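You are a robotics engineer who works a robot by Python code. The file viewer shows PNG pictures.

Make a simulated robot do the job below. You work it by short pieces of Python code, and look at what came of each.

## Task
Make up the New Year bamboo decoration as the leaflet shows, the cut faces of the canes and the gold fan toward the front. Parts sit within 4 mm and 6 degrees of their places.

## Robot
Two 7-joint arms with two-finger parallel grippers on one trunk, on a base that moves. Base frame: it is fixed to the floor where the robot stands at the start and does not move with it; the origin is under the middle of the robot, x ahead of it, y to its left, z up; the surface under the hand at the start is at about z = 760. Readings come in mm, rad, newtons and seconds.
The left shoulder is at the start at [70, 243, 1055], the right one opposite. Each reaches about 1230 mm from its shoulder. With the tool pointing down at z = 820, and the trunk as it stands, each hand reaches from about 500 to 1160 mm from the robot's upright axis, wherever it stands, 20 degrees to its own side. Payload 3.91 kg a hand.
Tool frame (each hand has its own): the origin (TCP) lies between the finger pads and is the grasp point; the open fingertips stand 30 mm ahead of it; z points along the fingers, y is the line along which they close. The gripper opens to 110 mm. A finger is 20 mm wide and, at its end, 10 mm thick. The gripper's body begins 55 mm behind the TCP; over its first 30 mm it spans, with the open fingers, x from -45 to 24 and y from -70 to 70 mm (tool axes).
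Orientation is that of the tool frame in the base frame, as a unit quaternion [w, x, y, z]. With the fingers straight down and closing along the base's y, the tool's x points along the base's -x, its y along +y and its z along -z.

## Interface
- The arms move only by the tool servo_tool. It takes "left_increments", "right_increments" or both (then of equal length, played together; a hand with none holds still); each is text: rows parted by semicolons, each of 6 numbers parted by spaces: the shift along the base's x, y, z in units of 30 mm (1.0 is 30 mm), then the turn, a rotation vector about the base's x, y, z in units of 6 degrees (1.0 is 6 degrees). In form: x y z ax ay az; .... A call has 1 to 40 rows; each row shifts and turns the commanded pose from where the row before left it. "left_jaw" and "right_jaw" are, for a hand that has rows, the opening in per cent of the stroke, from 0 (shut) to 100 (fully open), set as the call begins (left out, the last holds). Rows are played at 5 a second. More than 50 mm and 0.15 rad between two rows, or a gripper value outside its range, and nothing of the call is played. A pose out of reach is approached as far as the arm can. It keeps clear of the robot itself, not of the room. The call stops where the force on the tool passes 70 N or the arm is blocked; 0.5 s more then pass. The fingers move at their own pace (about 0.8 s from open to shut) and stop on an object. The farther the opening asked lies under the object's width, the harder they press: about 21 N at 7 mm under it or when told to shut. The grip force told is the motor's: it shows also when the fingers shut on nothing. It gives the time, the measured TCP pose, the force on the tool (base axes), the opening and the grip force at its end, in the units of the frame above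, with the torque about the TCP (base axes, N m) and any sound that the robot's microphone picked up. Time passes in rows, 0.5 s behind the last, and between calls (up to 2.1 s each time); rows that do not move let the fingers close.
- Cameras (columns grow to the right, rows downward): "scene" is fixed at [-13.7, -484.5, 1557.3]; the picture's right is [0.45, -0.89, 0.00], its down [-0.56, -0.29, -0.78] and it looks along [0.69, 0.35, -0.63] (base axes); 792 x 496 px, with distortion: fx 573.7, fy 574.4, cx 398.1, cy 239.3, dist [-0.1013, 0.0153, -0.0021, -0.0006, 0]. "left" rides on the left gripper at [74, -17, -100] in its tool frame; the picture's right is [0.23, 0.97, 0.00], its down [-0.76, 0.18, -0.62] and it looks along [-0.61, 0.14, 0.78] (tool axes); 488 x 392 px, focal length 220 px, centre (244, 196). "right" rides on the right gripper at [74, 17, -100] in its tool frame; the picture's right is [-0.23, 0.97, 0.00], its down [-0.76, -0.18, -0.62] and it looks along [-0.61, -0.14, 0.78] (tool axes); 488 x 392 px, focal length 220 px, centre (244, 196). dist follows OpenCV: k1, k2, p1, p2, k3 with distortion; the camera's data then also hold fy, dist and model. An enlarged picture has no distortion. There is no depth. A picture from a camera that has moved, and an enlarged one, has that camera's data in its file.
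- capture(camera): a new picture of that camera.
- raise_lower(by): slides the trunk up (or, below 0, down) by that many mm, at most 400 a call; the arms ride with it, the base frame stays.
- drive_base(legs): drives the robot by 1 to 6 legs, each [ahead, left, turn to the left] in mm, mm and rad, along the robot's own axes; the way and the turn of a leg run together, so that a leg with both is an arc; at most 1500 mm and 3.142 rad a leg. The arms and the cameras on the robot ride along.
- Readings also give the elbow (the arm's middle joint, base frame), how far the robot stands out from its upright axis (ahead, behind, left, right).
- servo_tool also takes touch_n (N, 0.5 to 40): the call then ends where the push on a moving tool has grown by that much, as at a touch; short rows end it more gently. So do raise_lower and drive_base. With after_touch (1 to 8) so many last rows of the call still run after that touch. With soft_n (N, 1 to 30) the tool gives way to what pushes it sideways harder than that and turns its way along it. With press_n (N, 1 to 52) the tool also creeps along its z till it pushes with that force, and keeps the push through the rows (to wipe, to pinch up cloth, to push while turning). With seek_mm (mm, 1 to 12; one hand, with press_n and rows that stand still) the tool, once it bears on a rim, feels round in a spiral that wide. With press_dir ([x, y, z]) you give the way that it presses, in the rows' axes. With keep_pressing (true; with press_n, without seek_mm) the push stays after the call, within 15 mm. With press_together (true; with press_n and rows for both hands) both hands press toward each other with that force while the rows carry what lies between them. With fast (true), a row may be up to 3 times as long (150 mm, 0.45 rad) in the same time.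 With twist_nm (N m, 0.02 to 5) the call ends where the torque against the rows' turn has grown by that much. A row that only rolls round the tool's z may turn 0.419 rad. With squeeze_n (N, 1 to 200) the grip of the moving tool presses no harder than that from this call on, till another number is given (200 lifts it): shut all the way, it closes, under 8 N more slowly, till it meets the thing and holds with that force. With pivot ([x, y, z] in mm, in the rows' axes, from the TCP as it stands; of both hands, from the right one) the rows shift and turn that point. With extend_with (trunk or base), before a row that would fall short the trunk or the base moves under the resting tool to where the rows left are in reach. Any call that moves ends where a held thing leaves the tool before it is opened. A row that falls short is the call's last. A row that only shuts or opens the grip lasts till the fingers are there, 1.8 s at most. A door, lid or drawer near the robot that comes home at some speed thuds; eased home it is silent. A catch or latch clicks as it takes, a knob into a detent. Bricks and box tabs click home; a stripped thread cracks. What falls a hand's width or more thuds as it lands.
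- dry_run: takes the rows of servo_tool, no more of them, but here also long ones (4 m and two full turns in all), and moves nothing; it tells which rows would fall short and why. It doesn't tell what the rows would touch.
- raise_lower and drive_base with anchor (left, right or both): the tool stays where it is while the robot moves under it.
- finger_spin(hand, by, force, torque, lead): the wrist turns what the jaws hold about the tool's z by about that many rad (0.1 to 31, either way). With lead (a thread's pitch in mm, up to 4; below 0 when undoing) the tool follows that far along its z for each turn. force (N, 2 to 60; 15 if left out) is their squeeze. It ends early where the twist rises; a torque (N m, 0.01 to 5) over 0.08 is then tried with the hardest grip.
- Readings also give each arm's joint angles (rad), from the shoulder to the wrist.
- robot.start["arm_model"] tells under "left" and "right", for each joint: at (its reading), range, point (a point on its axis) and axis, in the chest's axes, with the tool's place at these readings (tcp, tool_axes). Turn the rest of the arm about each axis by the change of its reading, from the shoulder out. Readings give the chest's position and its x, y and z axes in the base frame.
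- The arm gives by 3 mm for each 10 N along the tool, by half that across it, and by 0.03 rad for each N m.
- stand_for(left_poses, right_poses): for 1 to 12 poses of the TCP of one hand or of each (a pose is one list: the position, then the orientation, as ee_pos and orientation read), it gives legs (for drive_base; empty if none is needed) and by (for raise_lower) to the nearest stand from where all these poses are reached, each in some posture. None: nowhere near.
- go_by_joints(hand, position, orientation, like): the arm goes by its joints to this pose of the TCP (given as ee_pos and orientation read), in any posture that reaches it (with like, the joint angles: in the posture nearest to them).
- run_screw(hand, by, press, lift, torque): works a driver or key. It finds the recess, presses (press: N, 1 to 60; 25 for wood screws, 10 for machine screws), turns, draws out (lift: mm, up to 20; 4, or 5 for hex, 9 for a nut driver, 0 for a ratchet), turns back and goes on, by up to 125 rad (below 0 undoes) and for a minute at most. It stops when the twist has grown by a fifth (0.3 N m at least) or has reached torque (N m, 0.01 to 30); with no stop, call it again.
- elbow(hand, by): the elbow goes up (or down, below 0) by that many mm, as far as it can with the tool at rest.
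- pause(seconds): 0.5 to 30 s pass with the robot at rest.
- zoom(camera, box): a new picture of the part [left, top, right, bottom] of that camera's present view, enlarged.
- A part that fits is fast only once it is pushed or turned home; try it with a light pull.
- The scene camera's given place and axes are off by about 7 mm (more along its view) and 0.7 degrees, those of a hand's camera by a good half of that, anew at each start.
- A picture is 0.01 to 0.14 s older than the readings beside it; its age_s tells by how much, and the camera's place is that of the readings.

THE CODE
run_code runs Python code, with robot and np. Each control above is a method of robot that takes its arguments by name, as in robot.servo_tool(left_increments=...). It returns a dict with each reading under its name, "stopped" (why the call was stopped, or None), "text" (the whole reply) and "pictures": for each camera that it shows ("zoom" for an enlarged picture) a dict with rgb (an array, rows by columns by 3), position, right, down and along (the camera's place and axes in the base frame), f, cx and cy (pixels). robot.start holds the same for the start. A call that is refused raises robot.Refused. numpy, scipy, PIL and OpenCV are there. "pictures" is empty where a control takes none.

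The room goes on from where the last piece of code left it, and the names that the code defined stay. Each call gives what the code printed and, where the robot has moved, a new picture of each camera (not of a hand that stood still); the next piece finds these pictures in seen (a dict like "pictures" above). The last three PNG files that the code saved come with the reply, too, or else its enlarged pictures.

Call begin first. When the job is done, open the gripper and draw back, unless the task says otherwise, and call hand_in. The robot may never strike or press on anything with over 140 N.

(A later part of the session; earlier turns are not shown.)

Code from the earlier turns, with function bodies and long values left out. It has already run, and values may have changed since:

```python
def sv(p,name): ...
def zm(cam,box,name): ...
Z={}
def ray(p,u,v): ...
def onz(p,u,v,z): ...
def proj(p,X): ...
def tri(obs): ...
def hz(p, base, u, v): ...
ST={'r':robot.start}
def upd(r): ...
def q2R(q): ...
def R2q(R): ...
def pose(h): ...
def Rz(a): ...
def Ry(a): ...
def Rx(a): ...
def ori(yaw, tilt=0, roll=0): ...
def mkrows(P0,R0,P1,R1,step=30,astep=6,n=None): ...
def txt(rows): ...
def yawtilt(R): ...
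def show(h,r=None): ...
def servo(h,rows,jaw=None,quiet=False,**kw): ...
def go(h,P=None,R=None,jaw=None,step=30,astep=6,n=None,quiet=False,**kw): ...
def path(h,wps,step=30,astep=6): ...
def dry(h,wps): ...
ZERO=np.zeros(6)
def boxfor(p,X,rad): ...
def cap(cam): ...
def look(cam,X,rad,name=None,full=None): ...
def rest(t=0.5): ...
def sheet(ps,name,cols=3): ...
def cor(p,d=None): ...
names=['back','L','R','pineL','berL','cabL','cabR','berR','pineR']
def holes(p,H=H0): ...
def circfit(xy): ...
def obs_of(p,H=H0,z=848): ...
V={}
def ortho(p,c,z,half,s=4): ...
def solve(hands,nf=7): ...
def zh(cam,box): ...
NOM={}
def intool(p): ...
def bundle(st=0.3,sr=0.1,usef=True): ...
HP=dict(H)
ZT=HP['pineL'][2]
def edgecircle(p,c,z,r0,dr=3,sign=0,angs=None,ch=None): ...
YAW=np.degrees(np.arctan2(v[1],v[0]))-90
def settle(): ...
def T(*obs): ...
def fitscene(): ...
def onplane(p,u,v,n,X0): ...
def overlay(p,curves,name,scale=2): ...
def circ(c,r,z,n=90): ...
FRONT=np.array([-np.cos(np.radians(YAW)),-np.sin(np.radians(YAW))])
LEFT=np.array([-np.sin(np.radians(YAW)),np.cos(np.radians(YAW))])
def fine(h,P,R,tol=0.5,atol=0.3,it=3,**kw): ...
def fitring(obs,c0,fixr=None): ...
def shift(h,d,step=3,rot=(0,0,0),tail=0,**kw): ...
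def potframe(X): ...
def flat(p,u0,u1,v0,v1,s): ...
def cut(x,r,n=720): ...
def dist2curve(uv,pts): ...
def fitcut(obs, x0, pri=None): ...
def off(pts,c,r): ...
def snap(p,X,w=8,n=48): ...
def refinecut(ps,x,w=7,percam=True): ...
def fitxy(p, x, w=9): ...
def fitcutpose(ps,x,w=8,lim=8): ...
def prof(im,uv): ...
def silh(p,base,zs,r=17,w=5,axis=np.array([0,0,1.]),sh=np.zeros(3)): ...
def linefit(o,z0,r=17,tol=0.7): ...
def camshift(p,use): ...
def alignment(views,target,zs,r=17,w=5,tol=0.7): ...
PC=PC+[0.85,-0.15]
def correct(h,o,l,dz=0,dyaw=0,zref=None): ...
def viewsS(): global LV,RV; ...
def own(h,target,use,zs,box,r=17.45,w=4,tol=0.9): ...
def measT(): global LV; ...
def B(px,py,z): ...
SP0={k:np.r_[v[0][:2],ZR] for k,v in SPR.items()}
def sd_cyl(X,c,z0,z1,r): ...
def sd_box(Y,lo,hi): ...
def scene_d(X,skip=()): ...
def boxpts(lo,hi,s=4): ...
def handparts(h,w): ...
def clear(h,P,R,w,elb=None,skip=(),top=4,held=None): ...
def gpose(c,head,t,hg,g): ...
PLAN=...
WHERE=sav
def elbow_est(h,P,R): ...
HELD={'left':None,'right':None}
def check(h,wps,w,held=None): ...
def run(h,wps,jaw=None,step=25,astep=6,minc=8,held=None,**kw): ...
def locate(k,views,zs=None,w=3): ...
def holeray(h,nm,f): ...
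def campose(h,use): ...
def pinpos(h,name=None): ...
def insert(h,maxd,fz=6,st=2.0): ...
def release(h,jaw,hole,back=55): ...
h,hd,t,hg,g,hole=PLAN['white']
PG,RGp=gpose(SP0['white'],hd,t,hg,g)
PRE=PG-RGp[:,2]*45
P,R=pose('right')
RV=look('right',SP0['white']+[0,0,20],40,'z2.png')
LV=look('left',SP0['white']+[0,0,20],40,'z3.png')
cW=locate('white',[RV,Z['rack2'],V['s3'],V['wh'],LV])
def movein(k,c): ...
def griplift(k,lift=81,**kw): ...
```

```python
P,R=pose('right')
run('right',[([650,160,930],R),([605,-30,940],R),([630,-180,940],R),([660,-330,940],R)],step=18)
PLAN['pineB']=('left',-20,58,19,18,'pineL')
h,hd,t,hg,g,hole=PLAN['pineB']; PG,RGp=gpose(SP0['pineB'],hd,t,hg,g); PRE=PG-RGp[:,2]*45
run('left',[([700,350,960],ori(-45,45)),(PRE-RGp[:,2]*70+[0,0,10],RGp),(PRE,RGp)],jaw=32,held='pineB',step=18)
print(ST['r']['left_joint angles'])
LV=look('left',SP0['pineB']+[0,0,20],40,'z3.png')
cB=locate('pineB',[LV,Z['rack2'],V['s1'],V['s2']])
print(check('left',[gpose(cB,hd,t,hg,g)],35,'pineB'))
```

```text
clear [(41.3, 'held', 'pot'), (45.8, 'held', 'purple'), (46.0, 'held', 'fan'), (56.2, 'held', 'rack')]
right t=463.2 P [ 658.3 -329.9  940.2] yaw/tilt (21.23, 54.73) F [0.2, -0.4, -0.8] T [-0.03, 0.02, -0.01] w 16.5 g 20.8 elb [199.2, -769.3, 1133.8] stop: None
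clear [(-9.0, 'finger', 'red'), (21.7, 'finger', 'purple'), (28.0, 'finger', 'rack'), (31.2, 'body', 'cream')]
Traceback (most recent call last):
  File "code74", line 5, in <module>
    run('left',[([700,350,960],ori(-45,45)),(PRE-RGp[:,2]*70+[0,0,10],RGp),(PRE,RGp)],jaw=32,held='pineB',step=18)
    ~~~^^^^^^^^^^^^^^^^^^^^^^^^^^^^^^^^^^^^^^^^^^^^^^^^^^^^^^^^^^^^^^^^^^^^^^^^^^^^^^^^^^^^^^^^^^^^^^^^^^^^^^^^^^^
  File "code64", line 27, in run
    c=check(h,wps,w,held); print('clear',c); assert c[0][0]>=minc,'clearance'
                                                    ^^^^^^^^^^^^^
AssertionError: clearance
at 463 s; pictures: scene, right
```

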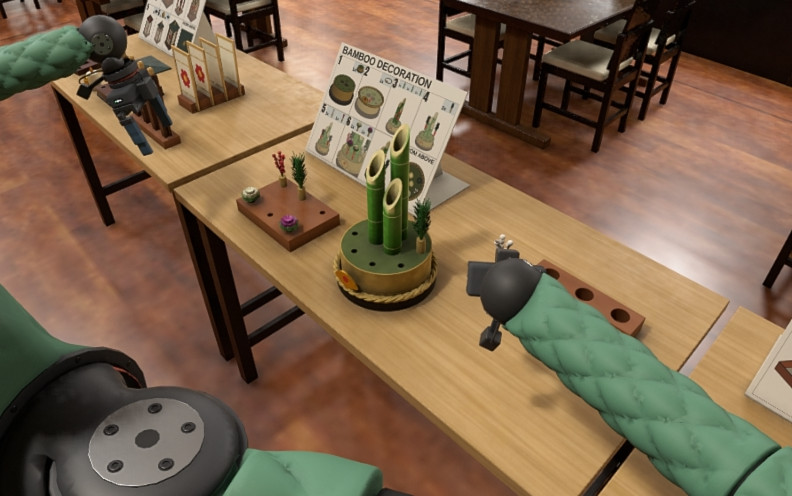

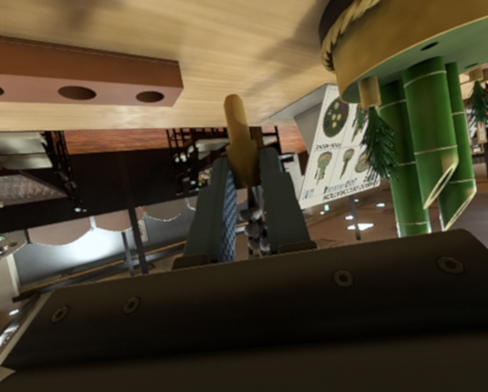

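```python
def potupdate(use):
    global PC
    p=zm('scene',[335,205,440,285],'z1.png'); sh=camshift(p,use)
    return p,sh
p,sh=potupdate(['pineL','berL','cabL','cabR','berR'])
servo('left',[ZERO]*5,jaw=32)
run('left',[([700,350,960],ori(-45,45)),(PRE-RGp[:,2]*70+[0,0,10],RGp),(PRE,RGp)],held='pineB',step=18)
print(ST['r']['left_joint angles'])
LV=look('left',SP0['pineB']+[0,0,20],40,'z3.png')
cB=locate('pineB',[LV,Z['rack2'],V['s1'],V['s2']])
print(check('left',[gpose(cB,hd,t,hg,g)],35,'pineB'))
```

```text
camshift [[-2.5, 0.1], [0.0, 0.0], [0.1, 0.2], [0.2, 0.1], [0.2, -0.2]]
left t=465.0 P [ 679.5  429.  1007.1] yaw/tilt (-64.26, 15.32) F [-0.2, -0.2, 0.0] T [0.0, -0.01, 0.0] w 34.7 g 0.0 elb [242.1, 753.2, 1119.1] stop: None
clear [(26.1, 'finger', 'red'), (28.0, 'finger', 'rack'), (31.1, 'finger', 'cream'), (31.2, 'body', 'cream')]
left t=470.1 P [810.6 233.7 848.4] yaw/tilt (-38.59, 57.82) F [1.0, -0.6, -0.3] T [-0.01, -0.04, 0.0] w 34.7 g 0.0 elb [326.0, 690.0, 988.0] stop: None
[0.937, 1.031, -1.183, 1.944, 0.916, -0.541, 0.358]
  n [0.55, 0.84] off 1.35 r 8.85 12
  n [-0.62, 0.78] off -0.41 r 8.70 12
  n [0.04, 1.0] off 0.30 r 8.66 8
  n [0.23, 0.97] off 0.35 r 8.60 11
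pineB shift [1.2 0.3]
[(4.2, 'finger', 'rack'), (7.7, 'body', 'red'), (15.8, 'cam', 'rack'), (17.4, 'box', 'pineB')]
at 470 s; pictures: scene, left, z1.png, z3.png
```

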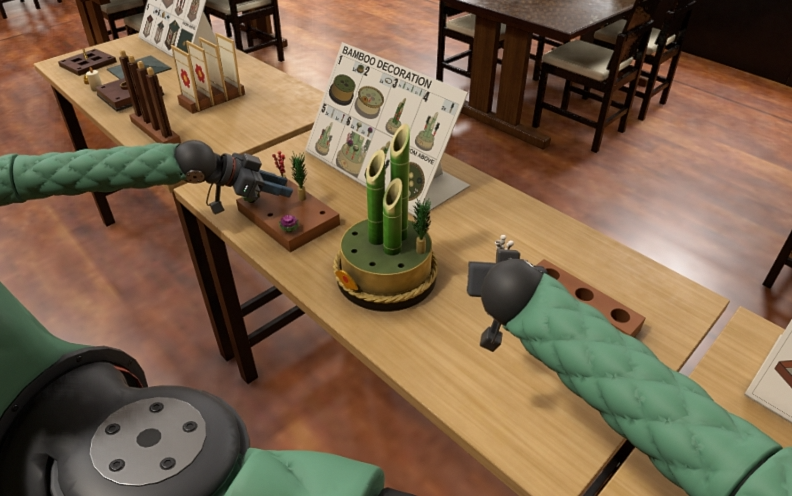

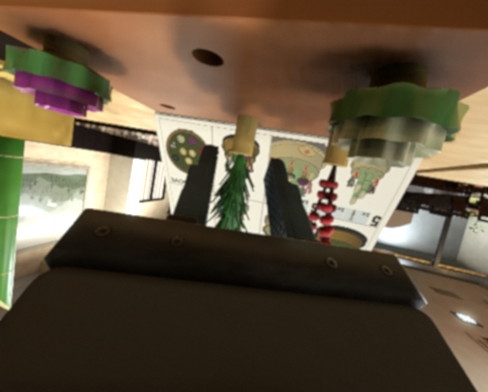

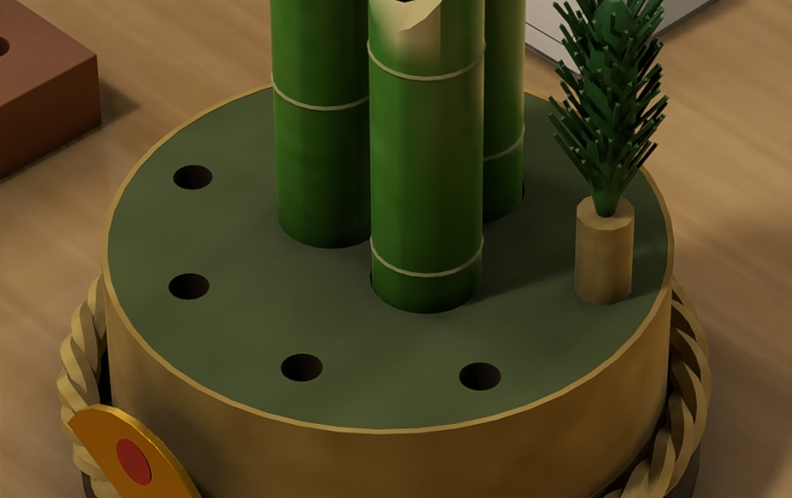

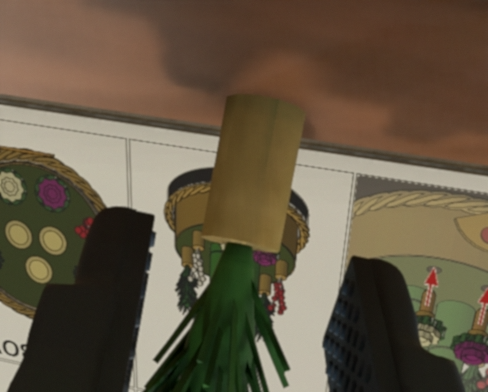

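```python
movein('pineB',cB); Z['g']=zm('scene',[240,140,330,215],'z3.png'); griplift('pineB',lift=85)
```

```text
lat 0.42499999999998783 d [ 30.8 -23.5 -26.9]
left t=474.3 P [840.  210.8 818.7] yaw/tilt (-38.76, 57.74) F [0.2, 1.5, 1.2] T [0.01, 0.01, -0.01] w 34.7 g 0.0 elb [351.6, 661.0, 963.1] stop: None
collar in tool [-3.2 -0.4 17.8] [805.2  -0.4   9.2]
left t=476.9 P [840.  210.9 818.2] yaw/tilt (-38.86, 57.78) F [0.3, 0.4, 0.2] T [0.03, -0.05, 0.02] w 16.9 g 21.5 elb [355.1, 660.9, 964.0] stop: None
left t=477.9 P [840.  210.9 818.2] yaw/tilt (-38.86, 57.78) F [-0.7, 0.0, 0.7] T [-0.03, -0.03, 0.01] w 16.9 g 21.0 elb [355.1, 660.9, 964.0] stop: None
left t=481.3 P [840.8 209.7 855.1] yaw/tilt (-38.86, 57.78) F [0.3, -0.5, -0.5] T [0.0, 0.01, 0.01] w 16.9 g 20.8 elb [354.0, 667.5, 980.3] stop: None
left t=482.7 P [840.2 210.  903.8] yaw/tilt (-38.86, 57.78) F [0.7, 0.4, -0.3] T [-0.02, -0.03, -0.02] w 16.9 g 20.4 elb [359.5, 670.3, 1001.3] stop: None
base [12.4  0.  27.7]
at 484 s; pictures: scene, left, z1.png, z3.png, z2.png
```

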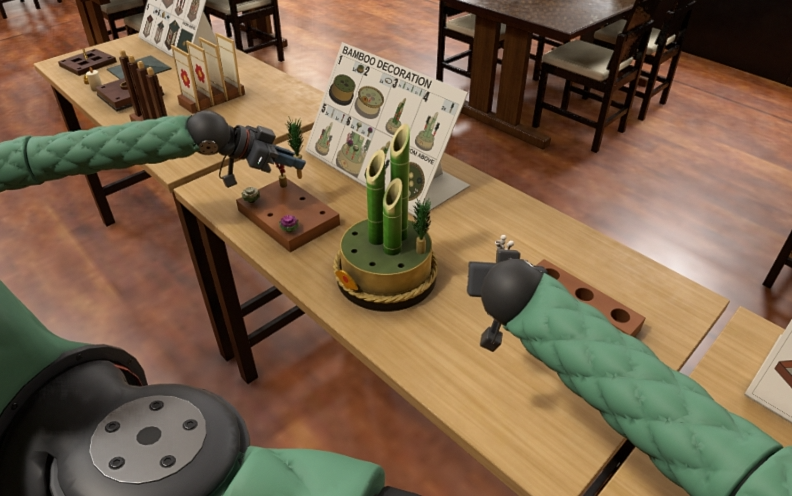

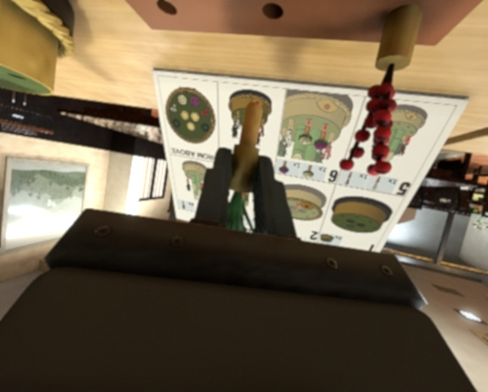

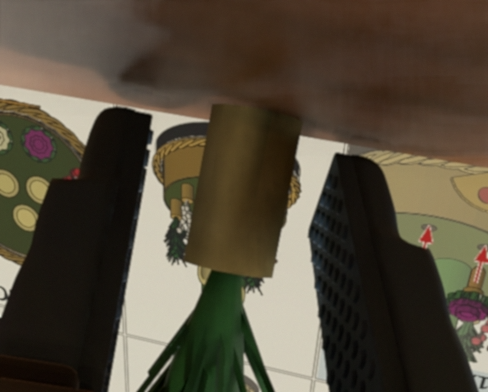

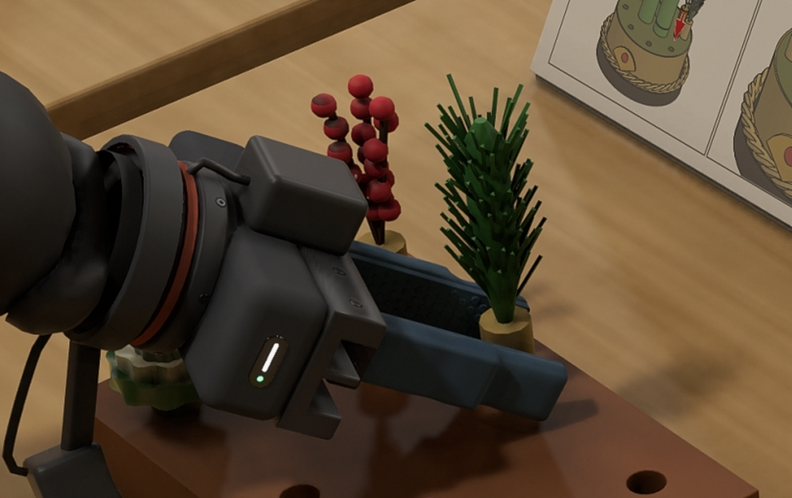

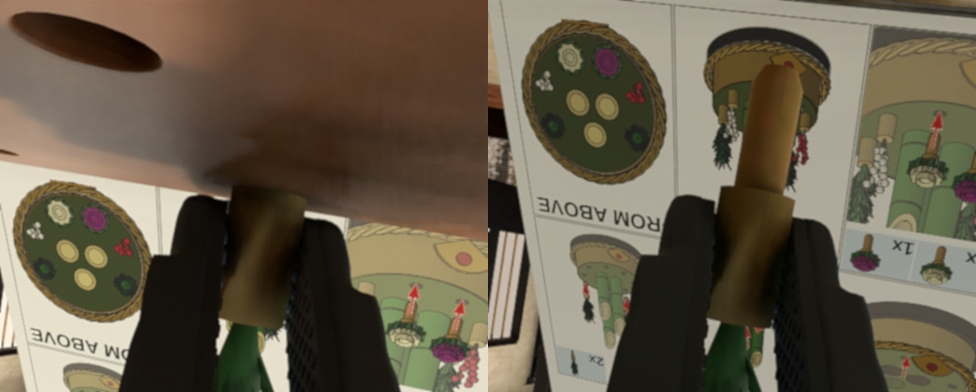

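```python
def hover(h,hole,via,dz=35,minc=2.5):
    k,base=HELD[h]; R=pose(h)[1]; R=ori(PLAN[k][1]+YAW,yawtilt(R)[1]); PH=HP[hole]+[0,0,dz]-R@base
    run(h,[(PH+np.array(v,float),R) for v in via]+[(PH,R)],step=12,minc=minc)
def align(h,hole,use,name='z1.png'):
    sh=campose(h,use); b,n=pinpos(h,name); e=b+sh-HP[hole]; hv=np.array([n[1],-n[0],0]); hv*=np.sign(hv@pose(h)[1][:,2])
    print('err',e,'along %.2f lat %.2f'%(e@hv,e@n)); return e,hv,n
L3=np.r_[LEFT,0]; F3=np.r_[FRONT,0]
hover('left','pineL',[L3*150+[0,0,15],L3*40+[0,0,8]])
e,hv,n=align('left','pineL',['pineL','berL'])
P,R=pose('left'); b=P+R@HELD['left'][1]
LV=zh('left',[150,0,330,170]); overlay(LV,[circ(HP[k],6.1,ZT,24) for k in ('pineL','berL','cabL')]+[circ(PC,90,ZT,200),circ(b,9,b[2],30),circ(b,6,b[2]-23,24),circ(HP['L'],17,ZT,60),circ(HP['back'],17,ZT,60)],'z2.png',2)
Z['g']=zm('scene',[330,160,420,250],'z3.png')
```

```text
clear [(5.0, 'held', 'pot'), (10.3, 'finger', 'caneL'), (13.2, 'body', 'caneL'), (15.6, 'box', 'caneL')]
left t=489.5 P [779.7 -20.  906.1] yaw/tilt (-39.36, 58.11) F [0.4, 0.1, 0.2] T [0.02, -0.03, 0.0] w 16.9 g 21.2 elb [456.9, 538.7, 915.9] stop: None
campose [0.92, -0.55, -0.09] [('pineL', 0.13, np.float64(1.62), 0.96), ('berL', 0.14, np.float64(1.71), 1.46)]
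pin off -0.33 r 6.12 slope 2.8; collar off -0.15 r 9.00
err [ 0.2 -2.  36.1] along 1.22 lat -1.64
at 490 s; pictures: scene, left, z1.png, z2.png, z3.png
```

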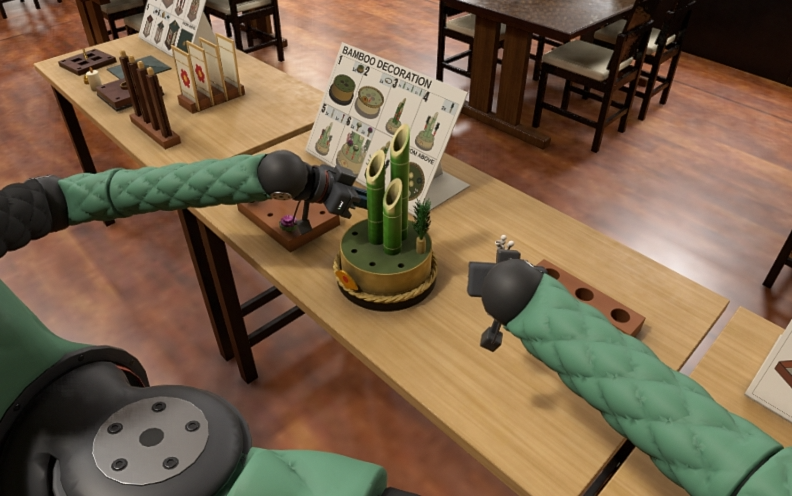

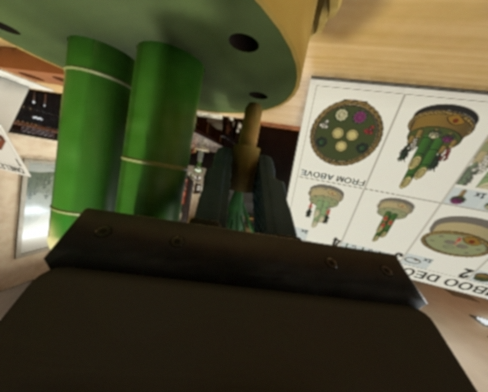

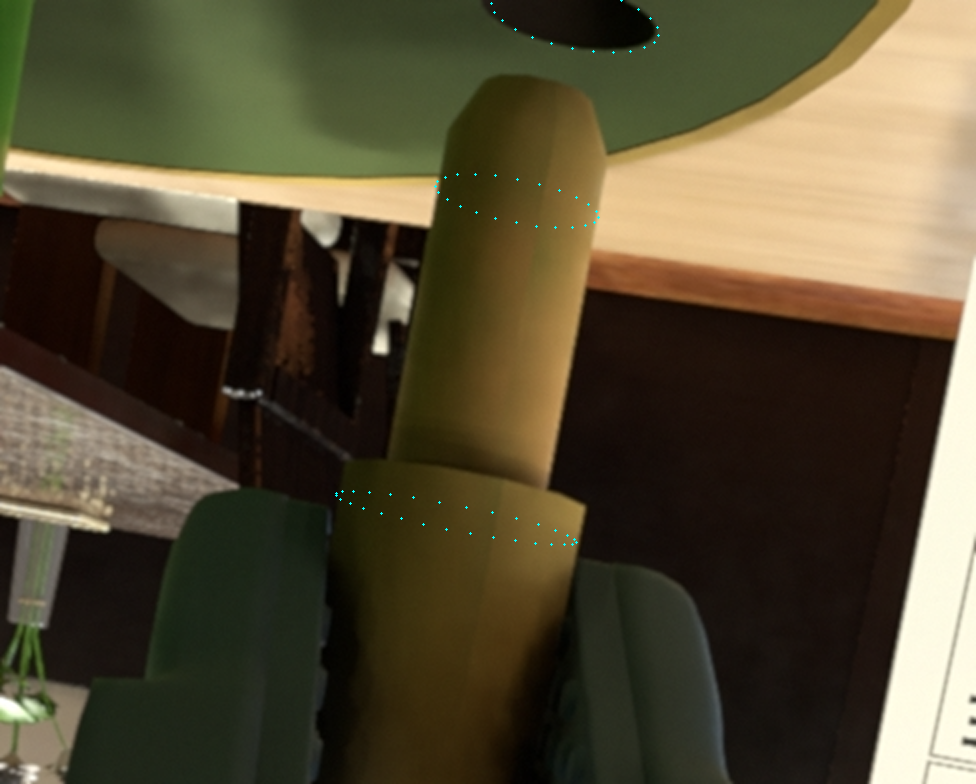

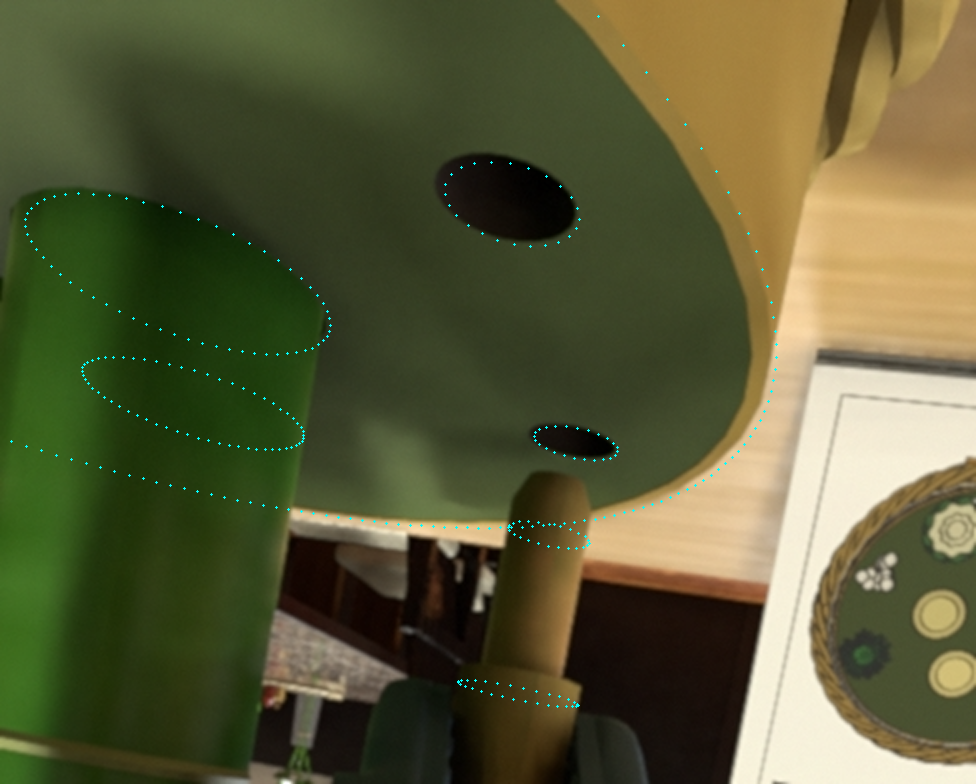

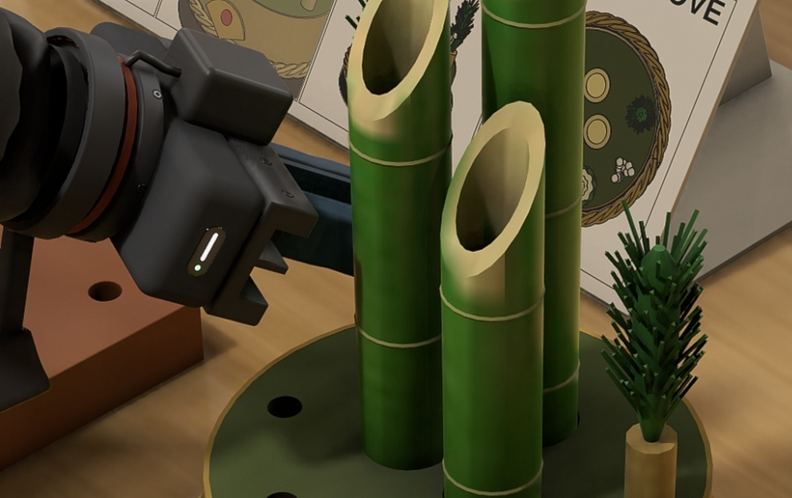

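```python
shift('left',-hv*0.9+n*1.45+[0,0,-2],tail=3); settle()
e,hv,n=align('left','pineL',['pineL','berL'],None)
assert np.linalg.norm(e[:2])<2.5
if np.linalg.norm(e[:2])>0.8: shift('left',np.r_[-0.7*e[:2],0],tail=3)
insert('left',40)
LV=zh('left',[185,80,305,215]); sv(LV,'z2.png')
```

```text
left t=490.4 P [779.9 -18.5 903.9] yaw/tilt (-39.36, 58.11) F [0.4, 0.4, 0.2] T [0.03, 0.01, -0.01] w 16.9 g 21.0 elb [452.6, 539.2, 921.7] stop: None
campose [0.93, 0.29, -0.69] [('pineL', 0.16, np.float64(1.65), 0.41), ('berL', 0.14, np.float64(1.7), 0.99)]
pin off -0.45 r 6.07 slope -0.1; collar off -0.40 r 9.11
err [ 0.3  0.2 33.3] along 0.15 lat 0.32
  base z 877.2 [780.8 -18.8] F [0.3 0.  0.8]
  base z 875.3 [779.8 -18.3] F [ 1.  -0.1 -0.5]
  base z 873.5 [779.8 -18.3] F [-1.2 -1.   0.1]
  base z 871.9 [780.2 -17.5] F [ 2.2 -0.1  1.9]
  base z 867.2 [780.  -18.7] F [ 2.5 -1.5  0.1]
  base z 866.7 [780.6 -19.3] F [-0.5 -0.4  0.1]
  base z 864.4 [780.6 -18.9] F [-1.9 -1.3 -1.2]
  base z 862.0 [780.7 -19. ] F [-0.4 -0.7  0.3]
  base z 861.1 [780.5 -19.1] F [ 0.7 -1.4  0.3]
  base z 858.6 [781.1 -17.7] F [ 0.2  1.2 -0.5]
  base z 856.5 [779.7 -17. ] F [ 1.5 -1.4  0.3]
  base z 854.6 [779.7 -19.7] F [-0.2  0.1 -0.1]
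  base z 853.7 [779.3 -19.3] F [-0.1 -1.  -0.7]
  base z 850.3 [780.3 -18.9] F [-0.6 -0.5 -1.4]
  base z 848.4 [780.  -19.4] F [-0.7 -0.3  0.2]
  base z 847.7 [780.4 -18.3] F [-0.5 -1.1  0.1]
  base z 847.6 [779.9 -18.5] F [1.3 1.2 6.6]
at 510 s; pictures: scene, left, z2.png
```

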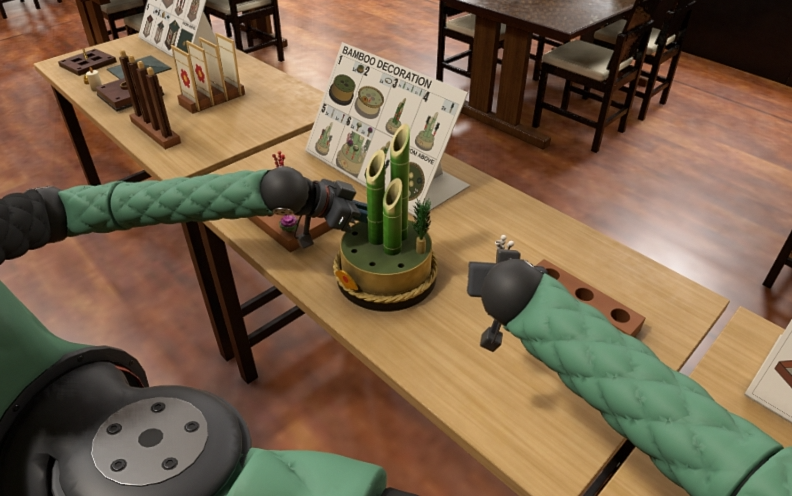

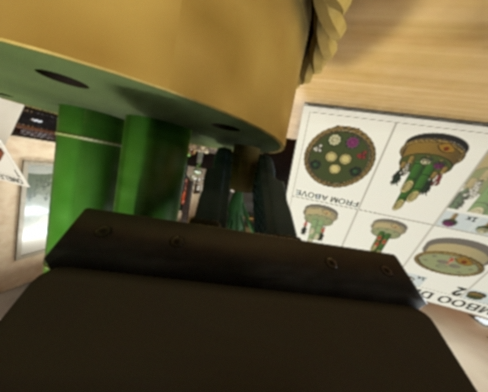

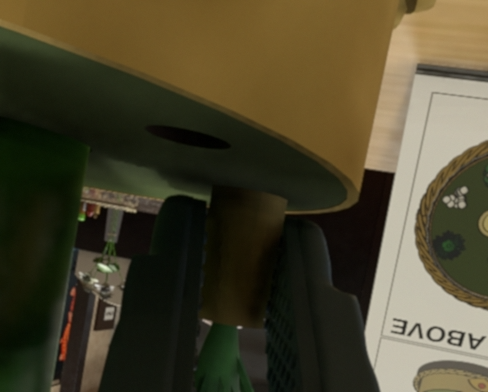

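```python
release('left',22,'pineL',back=60)
LV=look('left',HP['pineL']+[0,0,35],60,'z3.png')
P,R=pose('left'); run('left',[(P+[-20,60,40],R),([700,220,960],ori(-50,50))],step=15,minc=5,held='pineB')
hover('right','berR',[[-40,-70,20],[-15,-15,8]])
e,hv,n=align('right','berR',['berR','cabR'])
P,R=pose('right'); b=P+R@HELD['right'][1]
RV=zh('right',[170,10,400,190]); overlay(RV,[circ(HP[k],6.1,ZT,24) for k in ('berR','cabR','cabL')]+[circ(PC,90,ZT,200),circ(b,9,b[2],30),circ(b,6,b[2]-23,24),circ(HP['R'],17,ZT,60),circ(HP['pineR'],9,ZT,30)],'z2.png',2)
```

```text
left t=516.8 P [741.9  12.9 903.2] yaw/tilt (-39.14, 57.92) F [0.3, 0.7, 0.1] T [0.02, -0.02, 0.03] w 24.6 g 0.1 elb [424.7, 573.4, 918.8] stop: None
clear [(34.5, 'finger', 'caneL'), (47.3, 'finger', 'pot'), (73.8, 'finger', 'caneback'), (76.2, 'finger', 'caneR')]
left t=522.3 P [697.3 221.6 960.4] yaw/tilt (-50.08, 50.08) F [-0.6, 1.2, 1.0] T [0.02, -0.01, 0.01] w 24.6 g 0.1 elb [291.7, 726.5, 1057.9] stop: None
clear [(5.0, 'held', 'pot'), (11.5, 'finger', 'pineA'), (11.9, 'finger', 'caneR'), (15.8, 'held', 'caneR')]
right t=527.5 P [ 682.9 -136.7  907. ] yaw/tilt (21.24, 54.88) F [-0.7, 0.6, -0.9] T [0.03, 0.01, -0.01] w 16.5 g 21.1 elb [391.0, -671.9, 1078.2] stop: None
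campose [0.18, -0.43, -0.59] [('berR', 0.03, np.float64(1.81), 0.42), ('cabR', 0.05, np.float64(1.98), 0.99)]
pin off -0.78 r 6.03 slope 0.4; collar off -1.08 r 8.68
err [-0.4  1.2 33.6] along -0.04 lat 1.25
at 527 s; pictures: scene, right, left, z3.png, z1.png, z2.png
```

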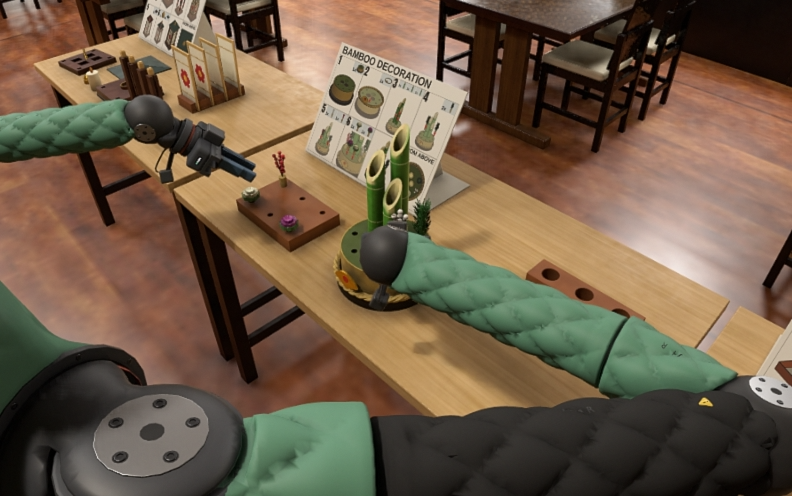

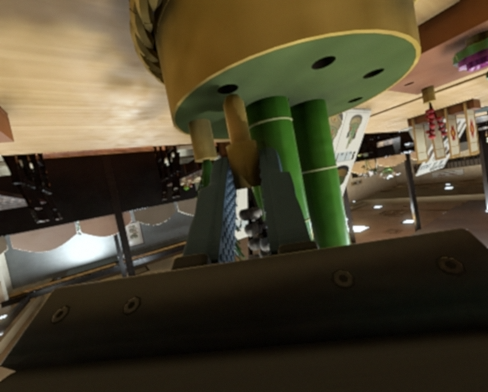

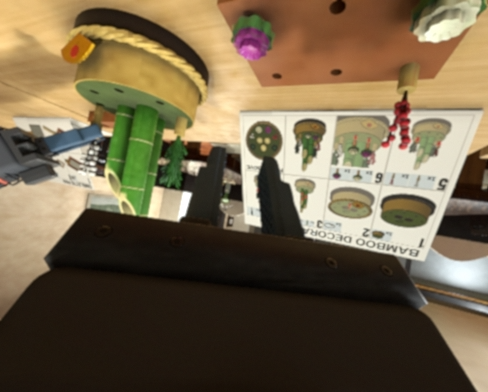

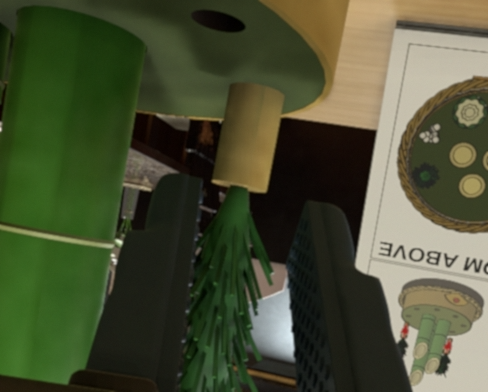

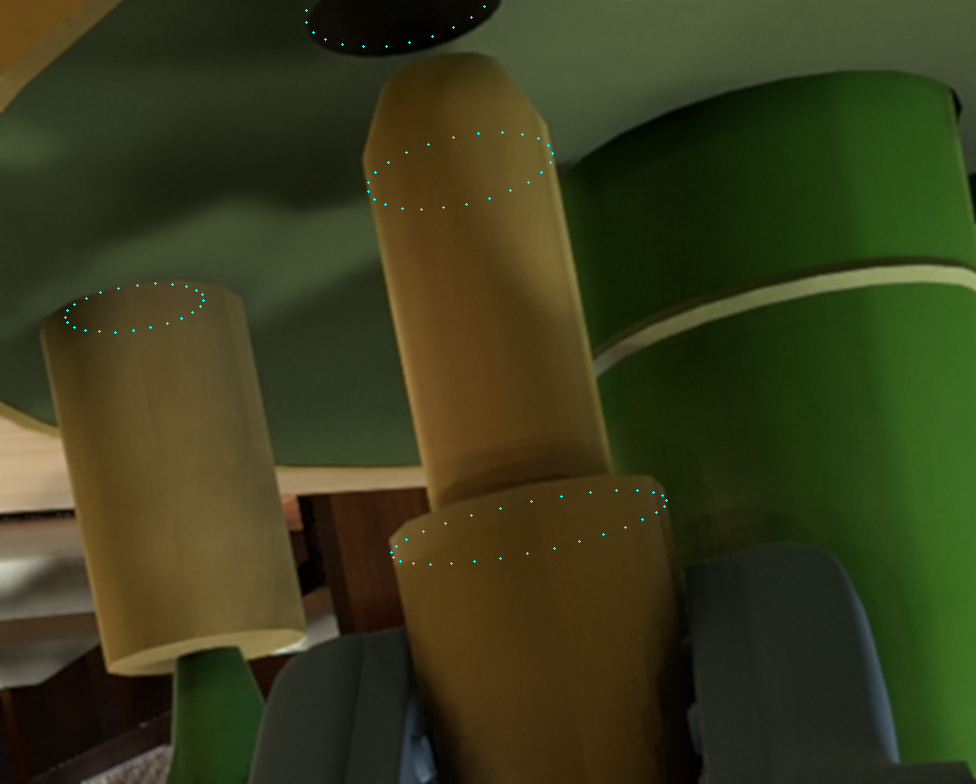

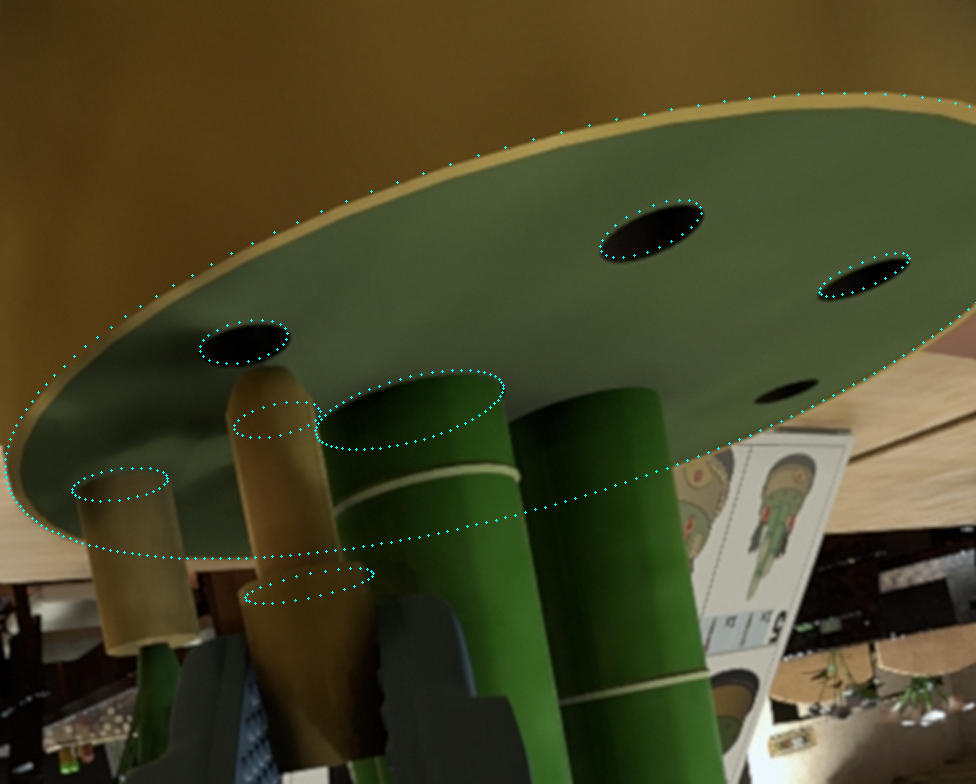

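```python
def tcp_from(p):
    h=p['hand']; M=np.stack([p['right'],p['down'],p['along']],1); U,_,Vt=np.linalg.svd(M); R=U@Vt@NOM[h][1].T
    return np.array(p['position'])-R@np.array([73.9,17 if h=='right' else -17,-100.2]),R
def pinpos(h,name=None):
    k,base=HELD[h]; f=cap(h); P,R=tcp_from(f); b=P+R@base; p=look(h,b-[0,0,8],26,None,f)
    n,o=silh(p,b,np.arange(b[2]-21,b[2]-4,1.),6,2.5); m=np.median(o,0); sl=np.polyfit(o[:,0],o[:,1],1)[0]
    print('pin off %.2f r %.2f slope %.1f'%(m[1],m[2],np.degrees(sl)),'tcp diff',P-pose(h)[0])
    if name: overlay(p,[circ(b+n*m[1],9,b[2],30),circ(b+n*m[1],6,b[2]-23,24)]+[circ(HP[q],6.1,ZT,24) for q in names[3:]],name,2)
    return b+n*m[1],n
e,hv,n=align('right','berR',['berR','cabR'],None)
shift('right',np.r_[-e[:2],-1],tail=3); settle()
e,hv,n=align('right','berR',['berR','cabR'],None)
assert np.linalg.norm(e[:2])<2.5
if np.linalg.norm(e[:2])>0.8: shift('right',np.r_[-0.7*e[:2],0],tail=3)
insert('right',40,st=2.5)
RV=zh('right',[190,90,310,220]); sv(RV,'z2.png')
```

```text
campose [0.11, -0.49, -0.56] [('berR', 0.03, np.float64(1.81), 0.4), ('cabR', 0.04, np.float64(1.97), 1.01)]
pin off -0.15 r 6.05 slope 0.3 tcp diff [ 0.6 -0.5  1. ]
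err [-0.1  1.2 34.6] along 0.25 lat 1.21
right t=528.3 P [ 683.7 -138.7  906.6] yaw/tilt (21.24, 54.88) F [0.0, -0.5, -0.3] T [0.0, 0.02, 0.0] w 16.5 g 21.1 elb [392.2, -670.9, 1078.9] stop: None
campose [-0.51, 0.74, 0.02] [('berR', 0.01, np.float64(1.8), 0.39), ('cabR', 0.02, np.float64(1.96), 0.95)]
pin off -0.15 r 6.03 slope 0.4 tcp diff [ 1.  -0.7 -0.7]
err [ 0.5  0.2 33. ] along 0.56 lat 0.07
  base z 876.3 [ 683.9 -138.6] F [ 0.1 -1.   0.2]
  base z 872.5 [ 683.2 -140.5] F [ 0.7  0.2 -0.7]
  base z 869.8 [ 685.2 -138.9] F [ 0.1 -0.1  0.3]
  base z 867.9 [ 684.5 -139.5] F [ 0.3 -0.8 -0.7]
  base z 864.8 [ 684.2 -138.3] F [-0.6  0.4 -0.2]
  base z 861.3 [ 683.2 -138.9] F [-0.3  0.  -0.9]
  base z 859.5 [ 683.5 -138.4] F [ 0.1  0.1 -0.1]
  base z 857.2 [ 683.2 -138.5] F [ 0.   1.1 -0.9]
  base z 855.0 [ 684.6 -138.6] F [-0.6  1.1 -0.5]
  base z 852.4 [ 684.1 -138. ] F [-0.4 -0.5 -0.8]
  base z 849.6 [ 684.2 -139.2] F [-0.1  0.7  0.5]
  base z 847.0 [ 682.5 -139.1] F [0.4 0.5 3.6]
  base z 847.0 [ 682.5 -139. ] F [-0.4  0.8  2.4]
  base z 847.0 [ 682.5 -139. ] F [-0.9 -1.   4.2]
  base z 847.0 [ 682.4 -139.2] F [ 0.1 -1.1  7.4]
at 546 s; pictures: scene, right, z2.png
```

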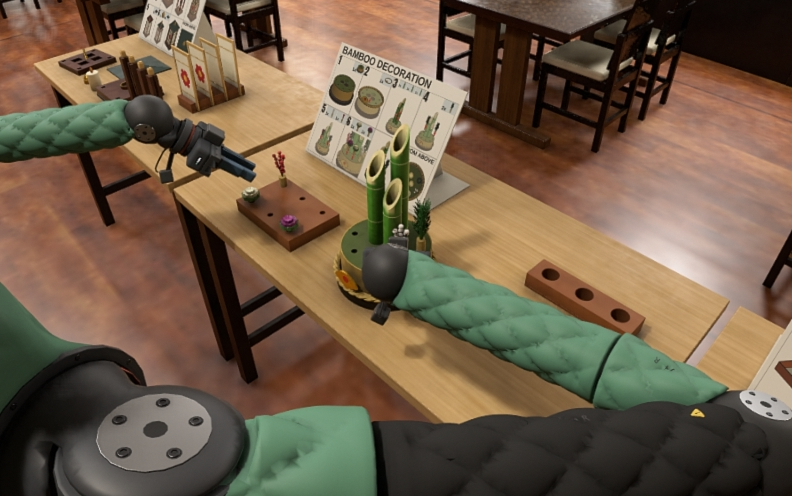

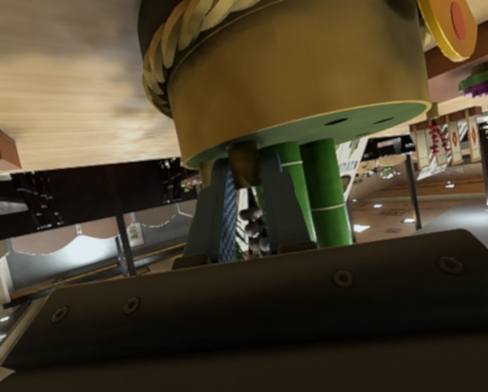

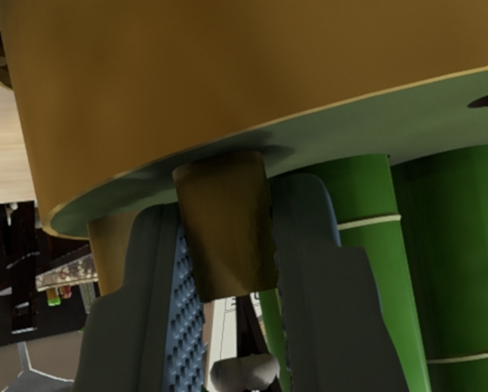

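```python
release('right',25,'berR',back=60)
RV=look('right',HP['berR']+[0,0,35],60,'z3.png')
P,R=pose('right'); run('right',[(P+[-5,-60,25],R),([660,-350,960],R)],step=18,minc=5,held='white')
PLAN['red']=('left',-55,55,19,19,'berL')
h,hd,t,hg,g,hole=PLAN['red']; PG,RGp=gpose(SP0['red'],hd,t,hg,g); PRE=PG-RGp[:,2]*45
servo('left',[ZERO]*4,jaw=32,quiet=True)
run('left',[([780,350,960],ori(-65,52)),(PRE-RGp[:,2]*50+[0,0,10],RGp),(PRE,RGp)],held='red',step=18)
print(ST['r']['left_joint angles'])
LV=look('left',SP0['red']+[0,0,20],40,'z2.png')
Z['g']=zm('scene',[245,140,325,215],'z1.png')
cR=locate('red',[LV,Z['g'],V['s1'],V['s2'],V['s3']])
print(check('left',[gpose(cR,hd,t,hg,g)],35,'red'))
```

```text
right t=553.5 P [ 638.1 -158.4  908.5] yaw/tilt (21.29, 54.8) F [-0.2, 0.4, 0.4] T [-0.02, 0.02, 0.02] w 28.0 g 0.1 elb [357.2, -694.7, 1077.8] stop: None
clear [(56.1, 'finger', 'pot'), (66.5, 'finger', 'pineA'), (71.7, 'finger', 'caneR'), (90.7, 'finger', 'fan')]
right t=558.4 P [ 660.2 -350.4  958.7] yaw/tilt (21.1, 54.97) F [0.6, 0.2, 0.0] T [0.0, -0.03, -0.02] w 28.0 g 0.1 elb [176.3, -773.7, 1135.9] stop: None
clear [(28.2, 'finger', 'cream'), (30.3, 'finger', 'rack'), (56.7, 'cam', 'table'), (61.1, 'body', 'cream')]
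left t=564.7 P [862.3 320.8 849.1] yaw/tilt (-73.96, 55.06) F [-0.2, 0.2, 0.0] T [-0.01, 0.03, 0.0] w 35.7 g 0.1 elb [352.7, 669.1, 986.8] stop: None
[0.97, 0.97, -1.063, 1.536, 2.058, -0.951, -1.094]
  n [0.93, 0.37] off 0.70 r 8.82 14
  n [-0.65, 0.76] off 0.49 r 8.95 12
  n [-0.21, 0.98] off 0.55 r 9.00 7
  n [-0.19, 0.98] off 0.12 r 9.10 10
  n [0.04, 1.0] off -0.25 r 8.68 13
red shift [0.2 0.3]
[(4.5, 'finger', 'rack'), (17.0, 'body', 'cream'), (21.8, 'box', 'red'), (24.2, 'finger', 'cream')]
at 565 s; pictures: scene, right, left, z3.png, z2.png, z1.png
```

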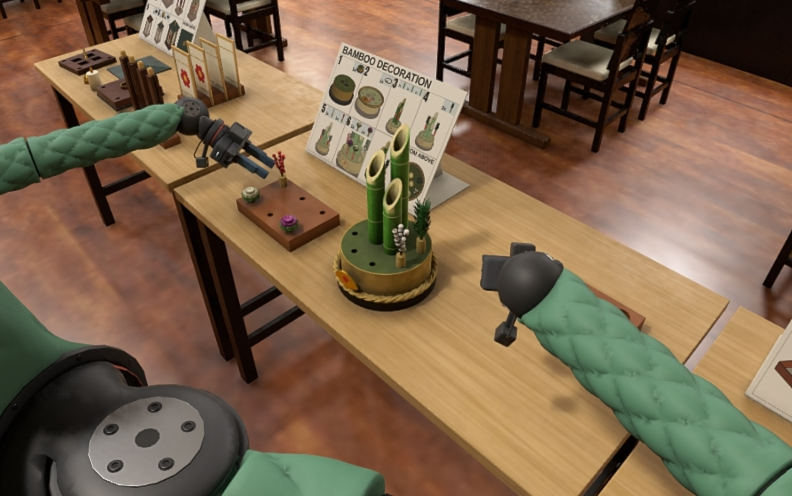

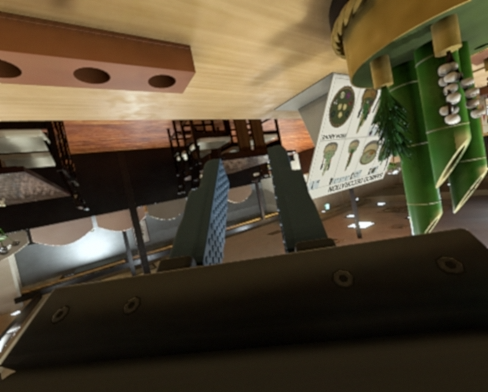

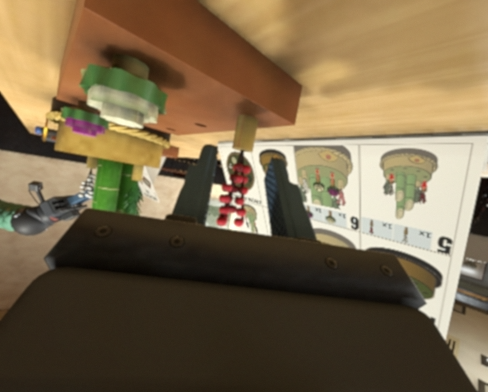

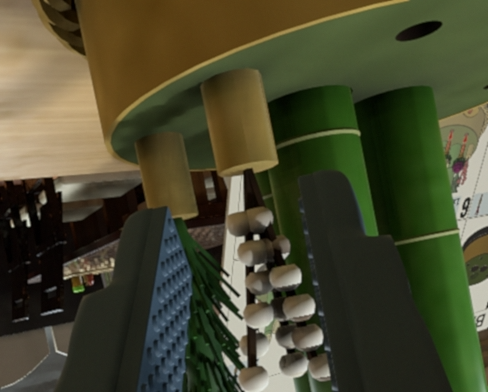

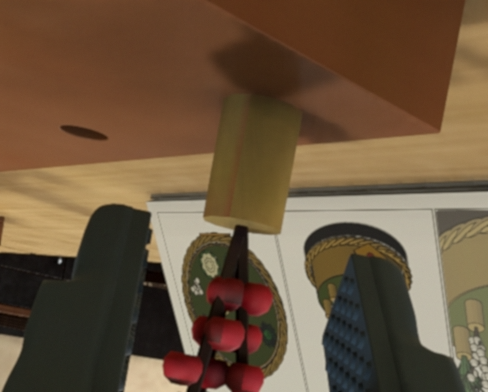

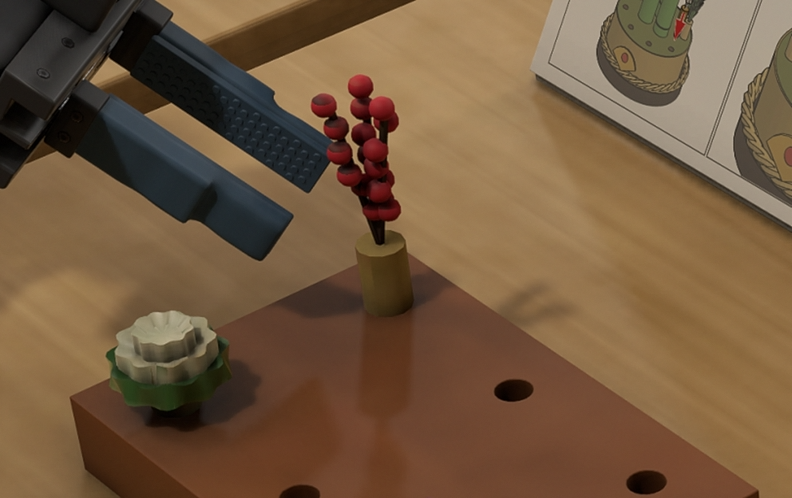

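```python
movein('red',cR); griplift('red',lift=90)
hover('left','berL',[L3*200+[0,0,15],L3*40+F3*15+[0,0,8]])
e,hv,n=align('left','berL',['berL','cabL'])
P,R=pose('left'); b=P+R@HELD['left'][1]
Z['g']=zm('scene',[325,175,405,260],'z3.png')
overlay(Z['g'],[circ(HP[k],6.1,ZT,24) for k in ('berL','cabR','cabL')]+[circ(b,9,b[2],30),circ(b,6,b[2]-23,24)],'z3.png',1.5)
```

```text
lat 0.37499999999998757 d [ 10.8 -35.1 -26.3]
left t=568.3 P [873.6 285.3 822.7] yaw/tilt (-74.0, 55.12) F [-0.2, 0.3, 0.1] T [0.01, 0.06, 0.02] w 35.7 g 0.1 elb [372.2, 650.6, 973.8] stop: None
collar in tool [ 0.3 -0.7 18.6] [805.2   0.    8.8]
left t=570.2 P [873.6 285.3 822.9] yaw/tilt (-73.96, 55.06) F [0.7, 0.8, 0.1] T [0.0, -0.01, -0.02] w 35.7 g 0.2 elb [372.2, 650.6, 973.8] stop: None
left t=572.0 P [874.4 285.7 822.9] yaw/tilt (-74.0, 55.12) F [-0.2, -0.1, -1.3] T [0.02, 0.04, 0.01] w 16.6 g 20.7 elb [375.0, 649.9, 970.0] stop: None
left t=573.0 P [874.4 285.7 822.9] yaw/tilt (-74.0, 55.12) F [-0.1, 0.6, 0.1] T [0.03, 0.01, 0.02] w 16.6 g 21.1 elb [375.0, 649.9, 970.0] stop: None
left t=576.4 P [873.7 285.9 859.5] yaw/tilt (-74.0, 55.12) F [0.1, 0.0, 0.2] T [0.01, 0.0, -0.01] w 16.6 g 21.2 elb [374.6, 655.1, 987.8] stop: None
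left t=578.0 P [874.3 282.7 914. ] yaw/tilt (-74.04, 55.04) F [-0.7, -0.4, 0.0] T [-0.01, 0.01, -0.01] w 16.6 g 21.2 elb [379.4, 661.4, 1009.4] stop: None
base [15.9  0.  29.6]
clear [(5.0, 'held', 'pot'), (9.7, 'finger', 'pineB'), (15.1, 'finger', 'caneL'), (15.6, 'held', 'caneL')]
left t=586.2 P [736.3   7.1 909.5] yaw/tilt (-74.12, 55.0) F [-0.6, 0.5, 0.5] T [0.01, 0.0, -0.01] w 16.6 g 20.8 elb [445.6, 595.2, 989.5] stop: None
campose [0.5, -2.7, 0.05] [('berL', 0.17, np.float64(1.43), 1.44), ('cabL', 0.18, np.float64(1.49), 0.76)]
pin off -0.55 r 5.97 slope -0.3 tcp diff [ 1.   1.4 -0.7]
err [ 0.3 -0.6 34.1] along 0.65 lat 0.04
at 586 s; pictures: scene, left, z2.png, z1.png, z3.png
```

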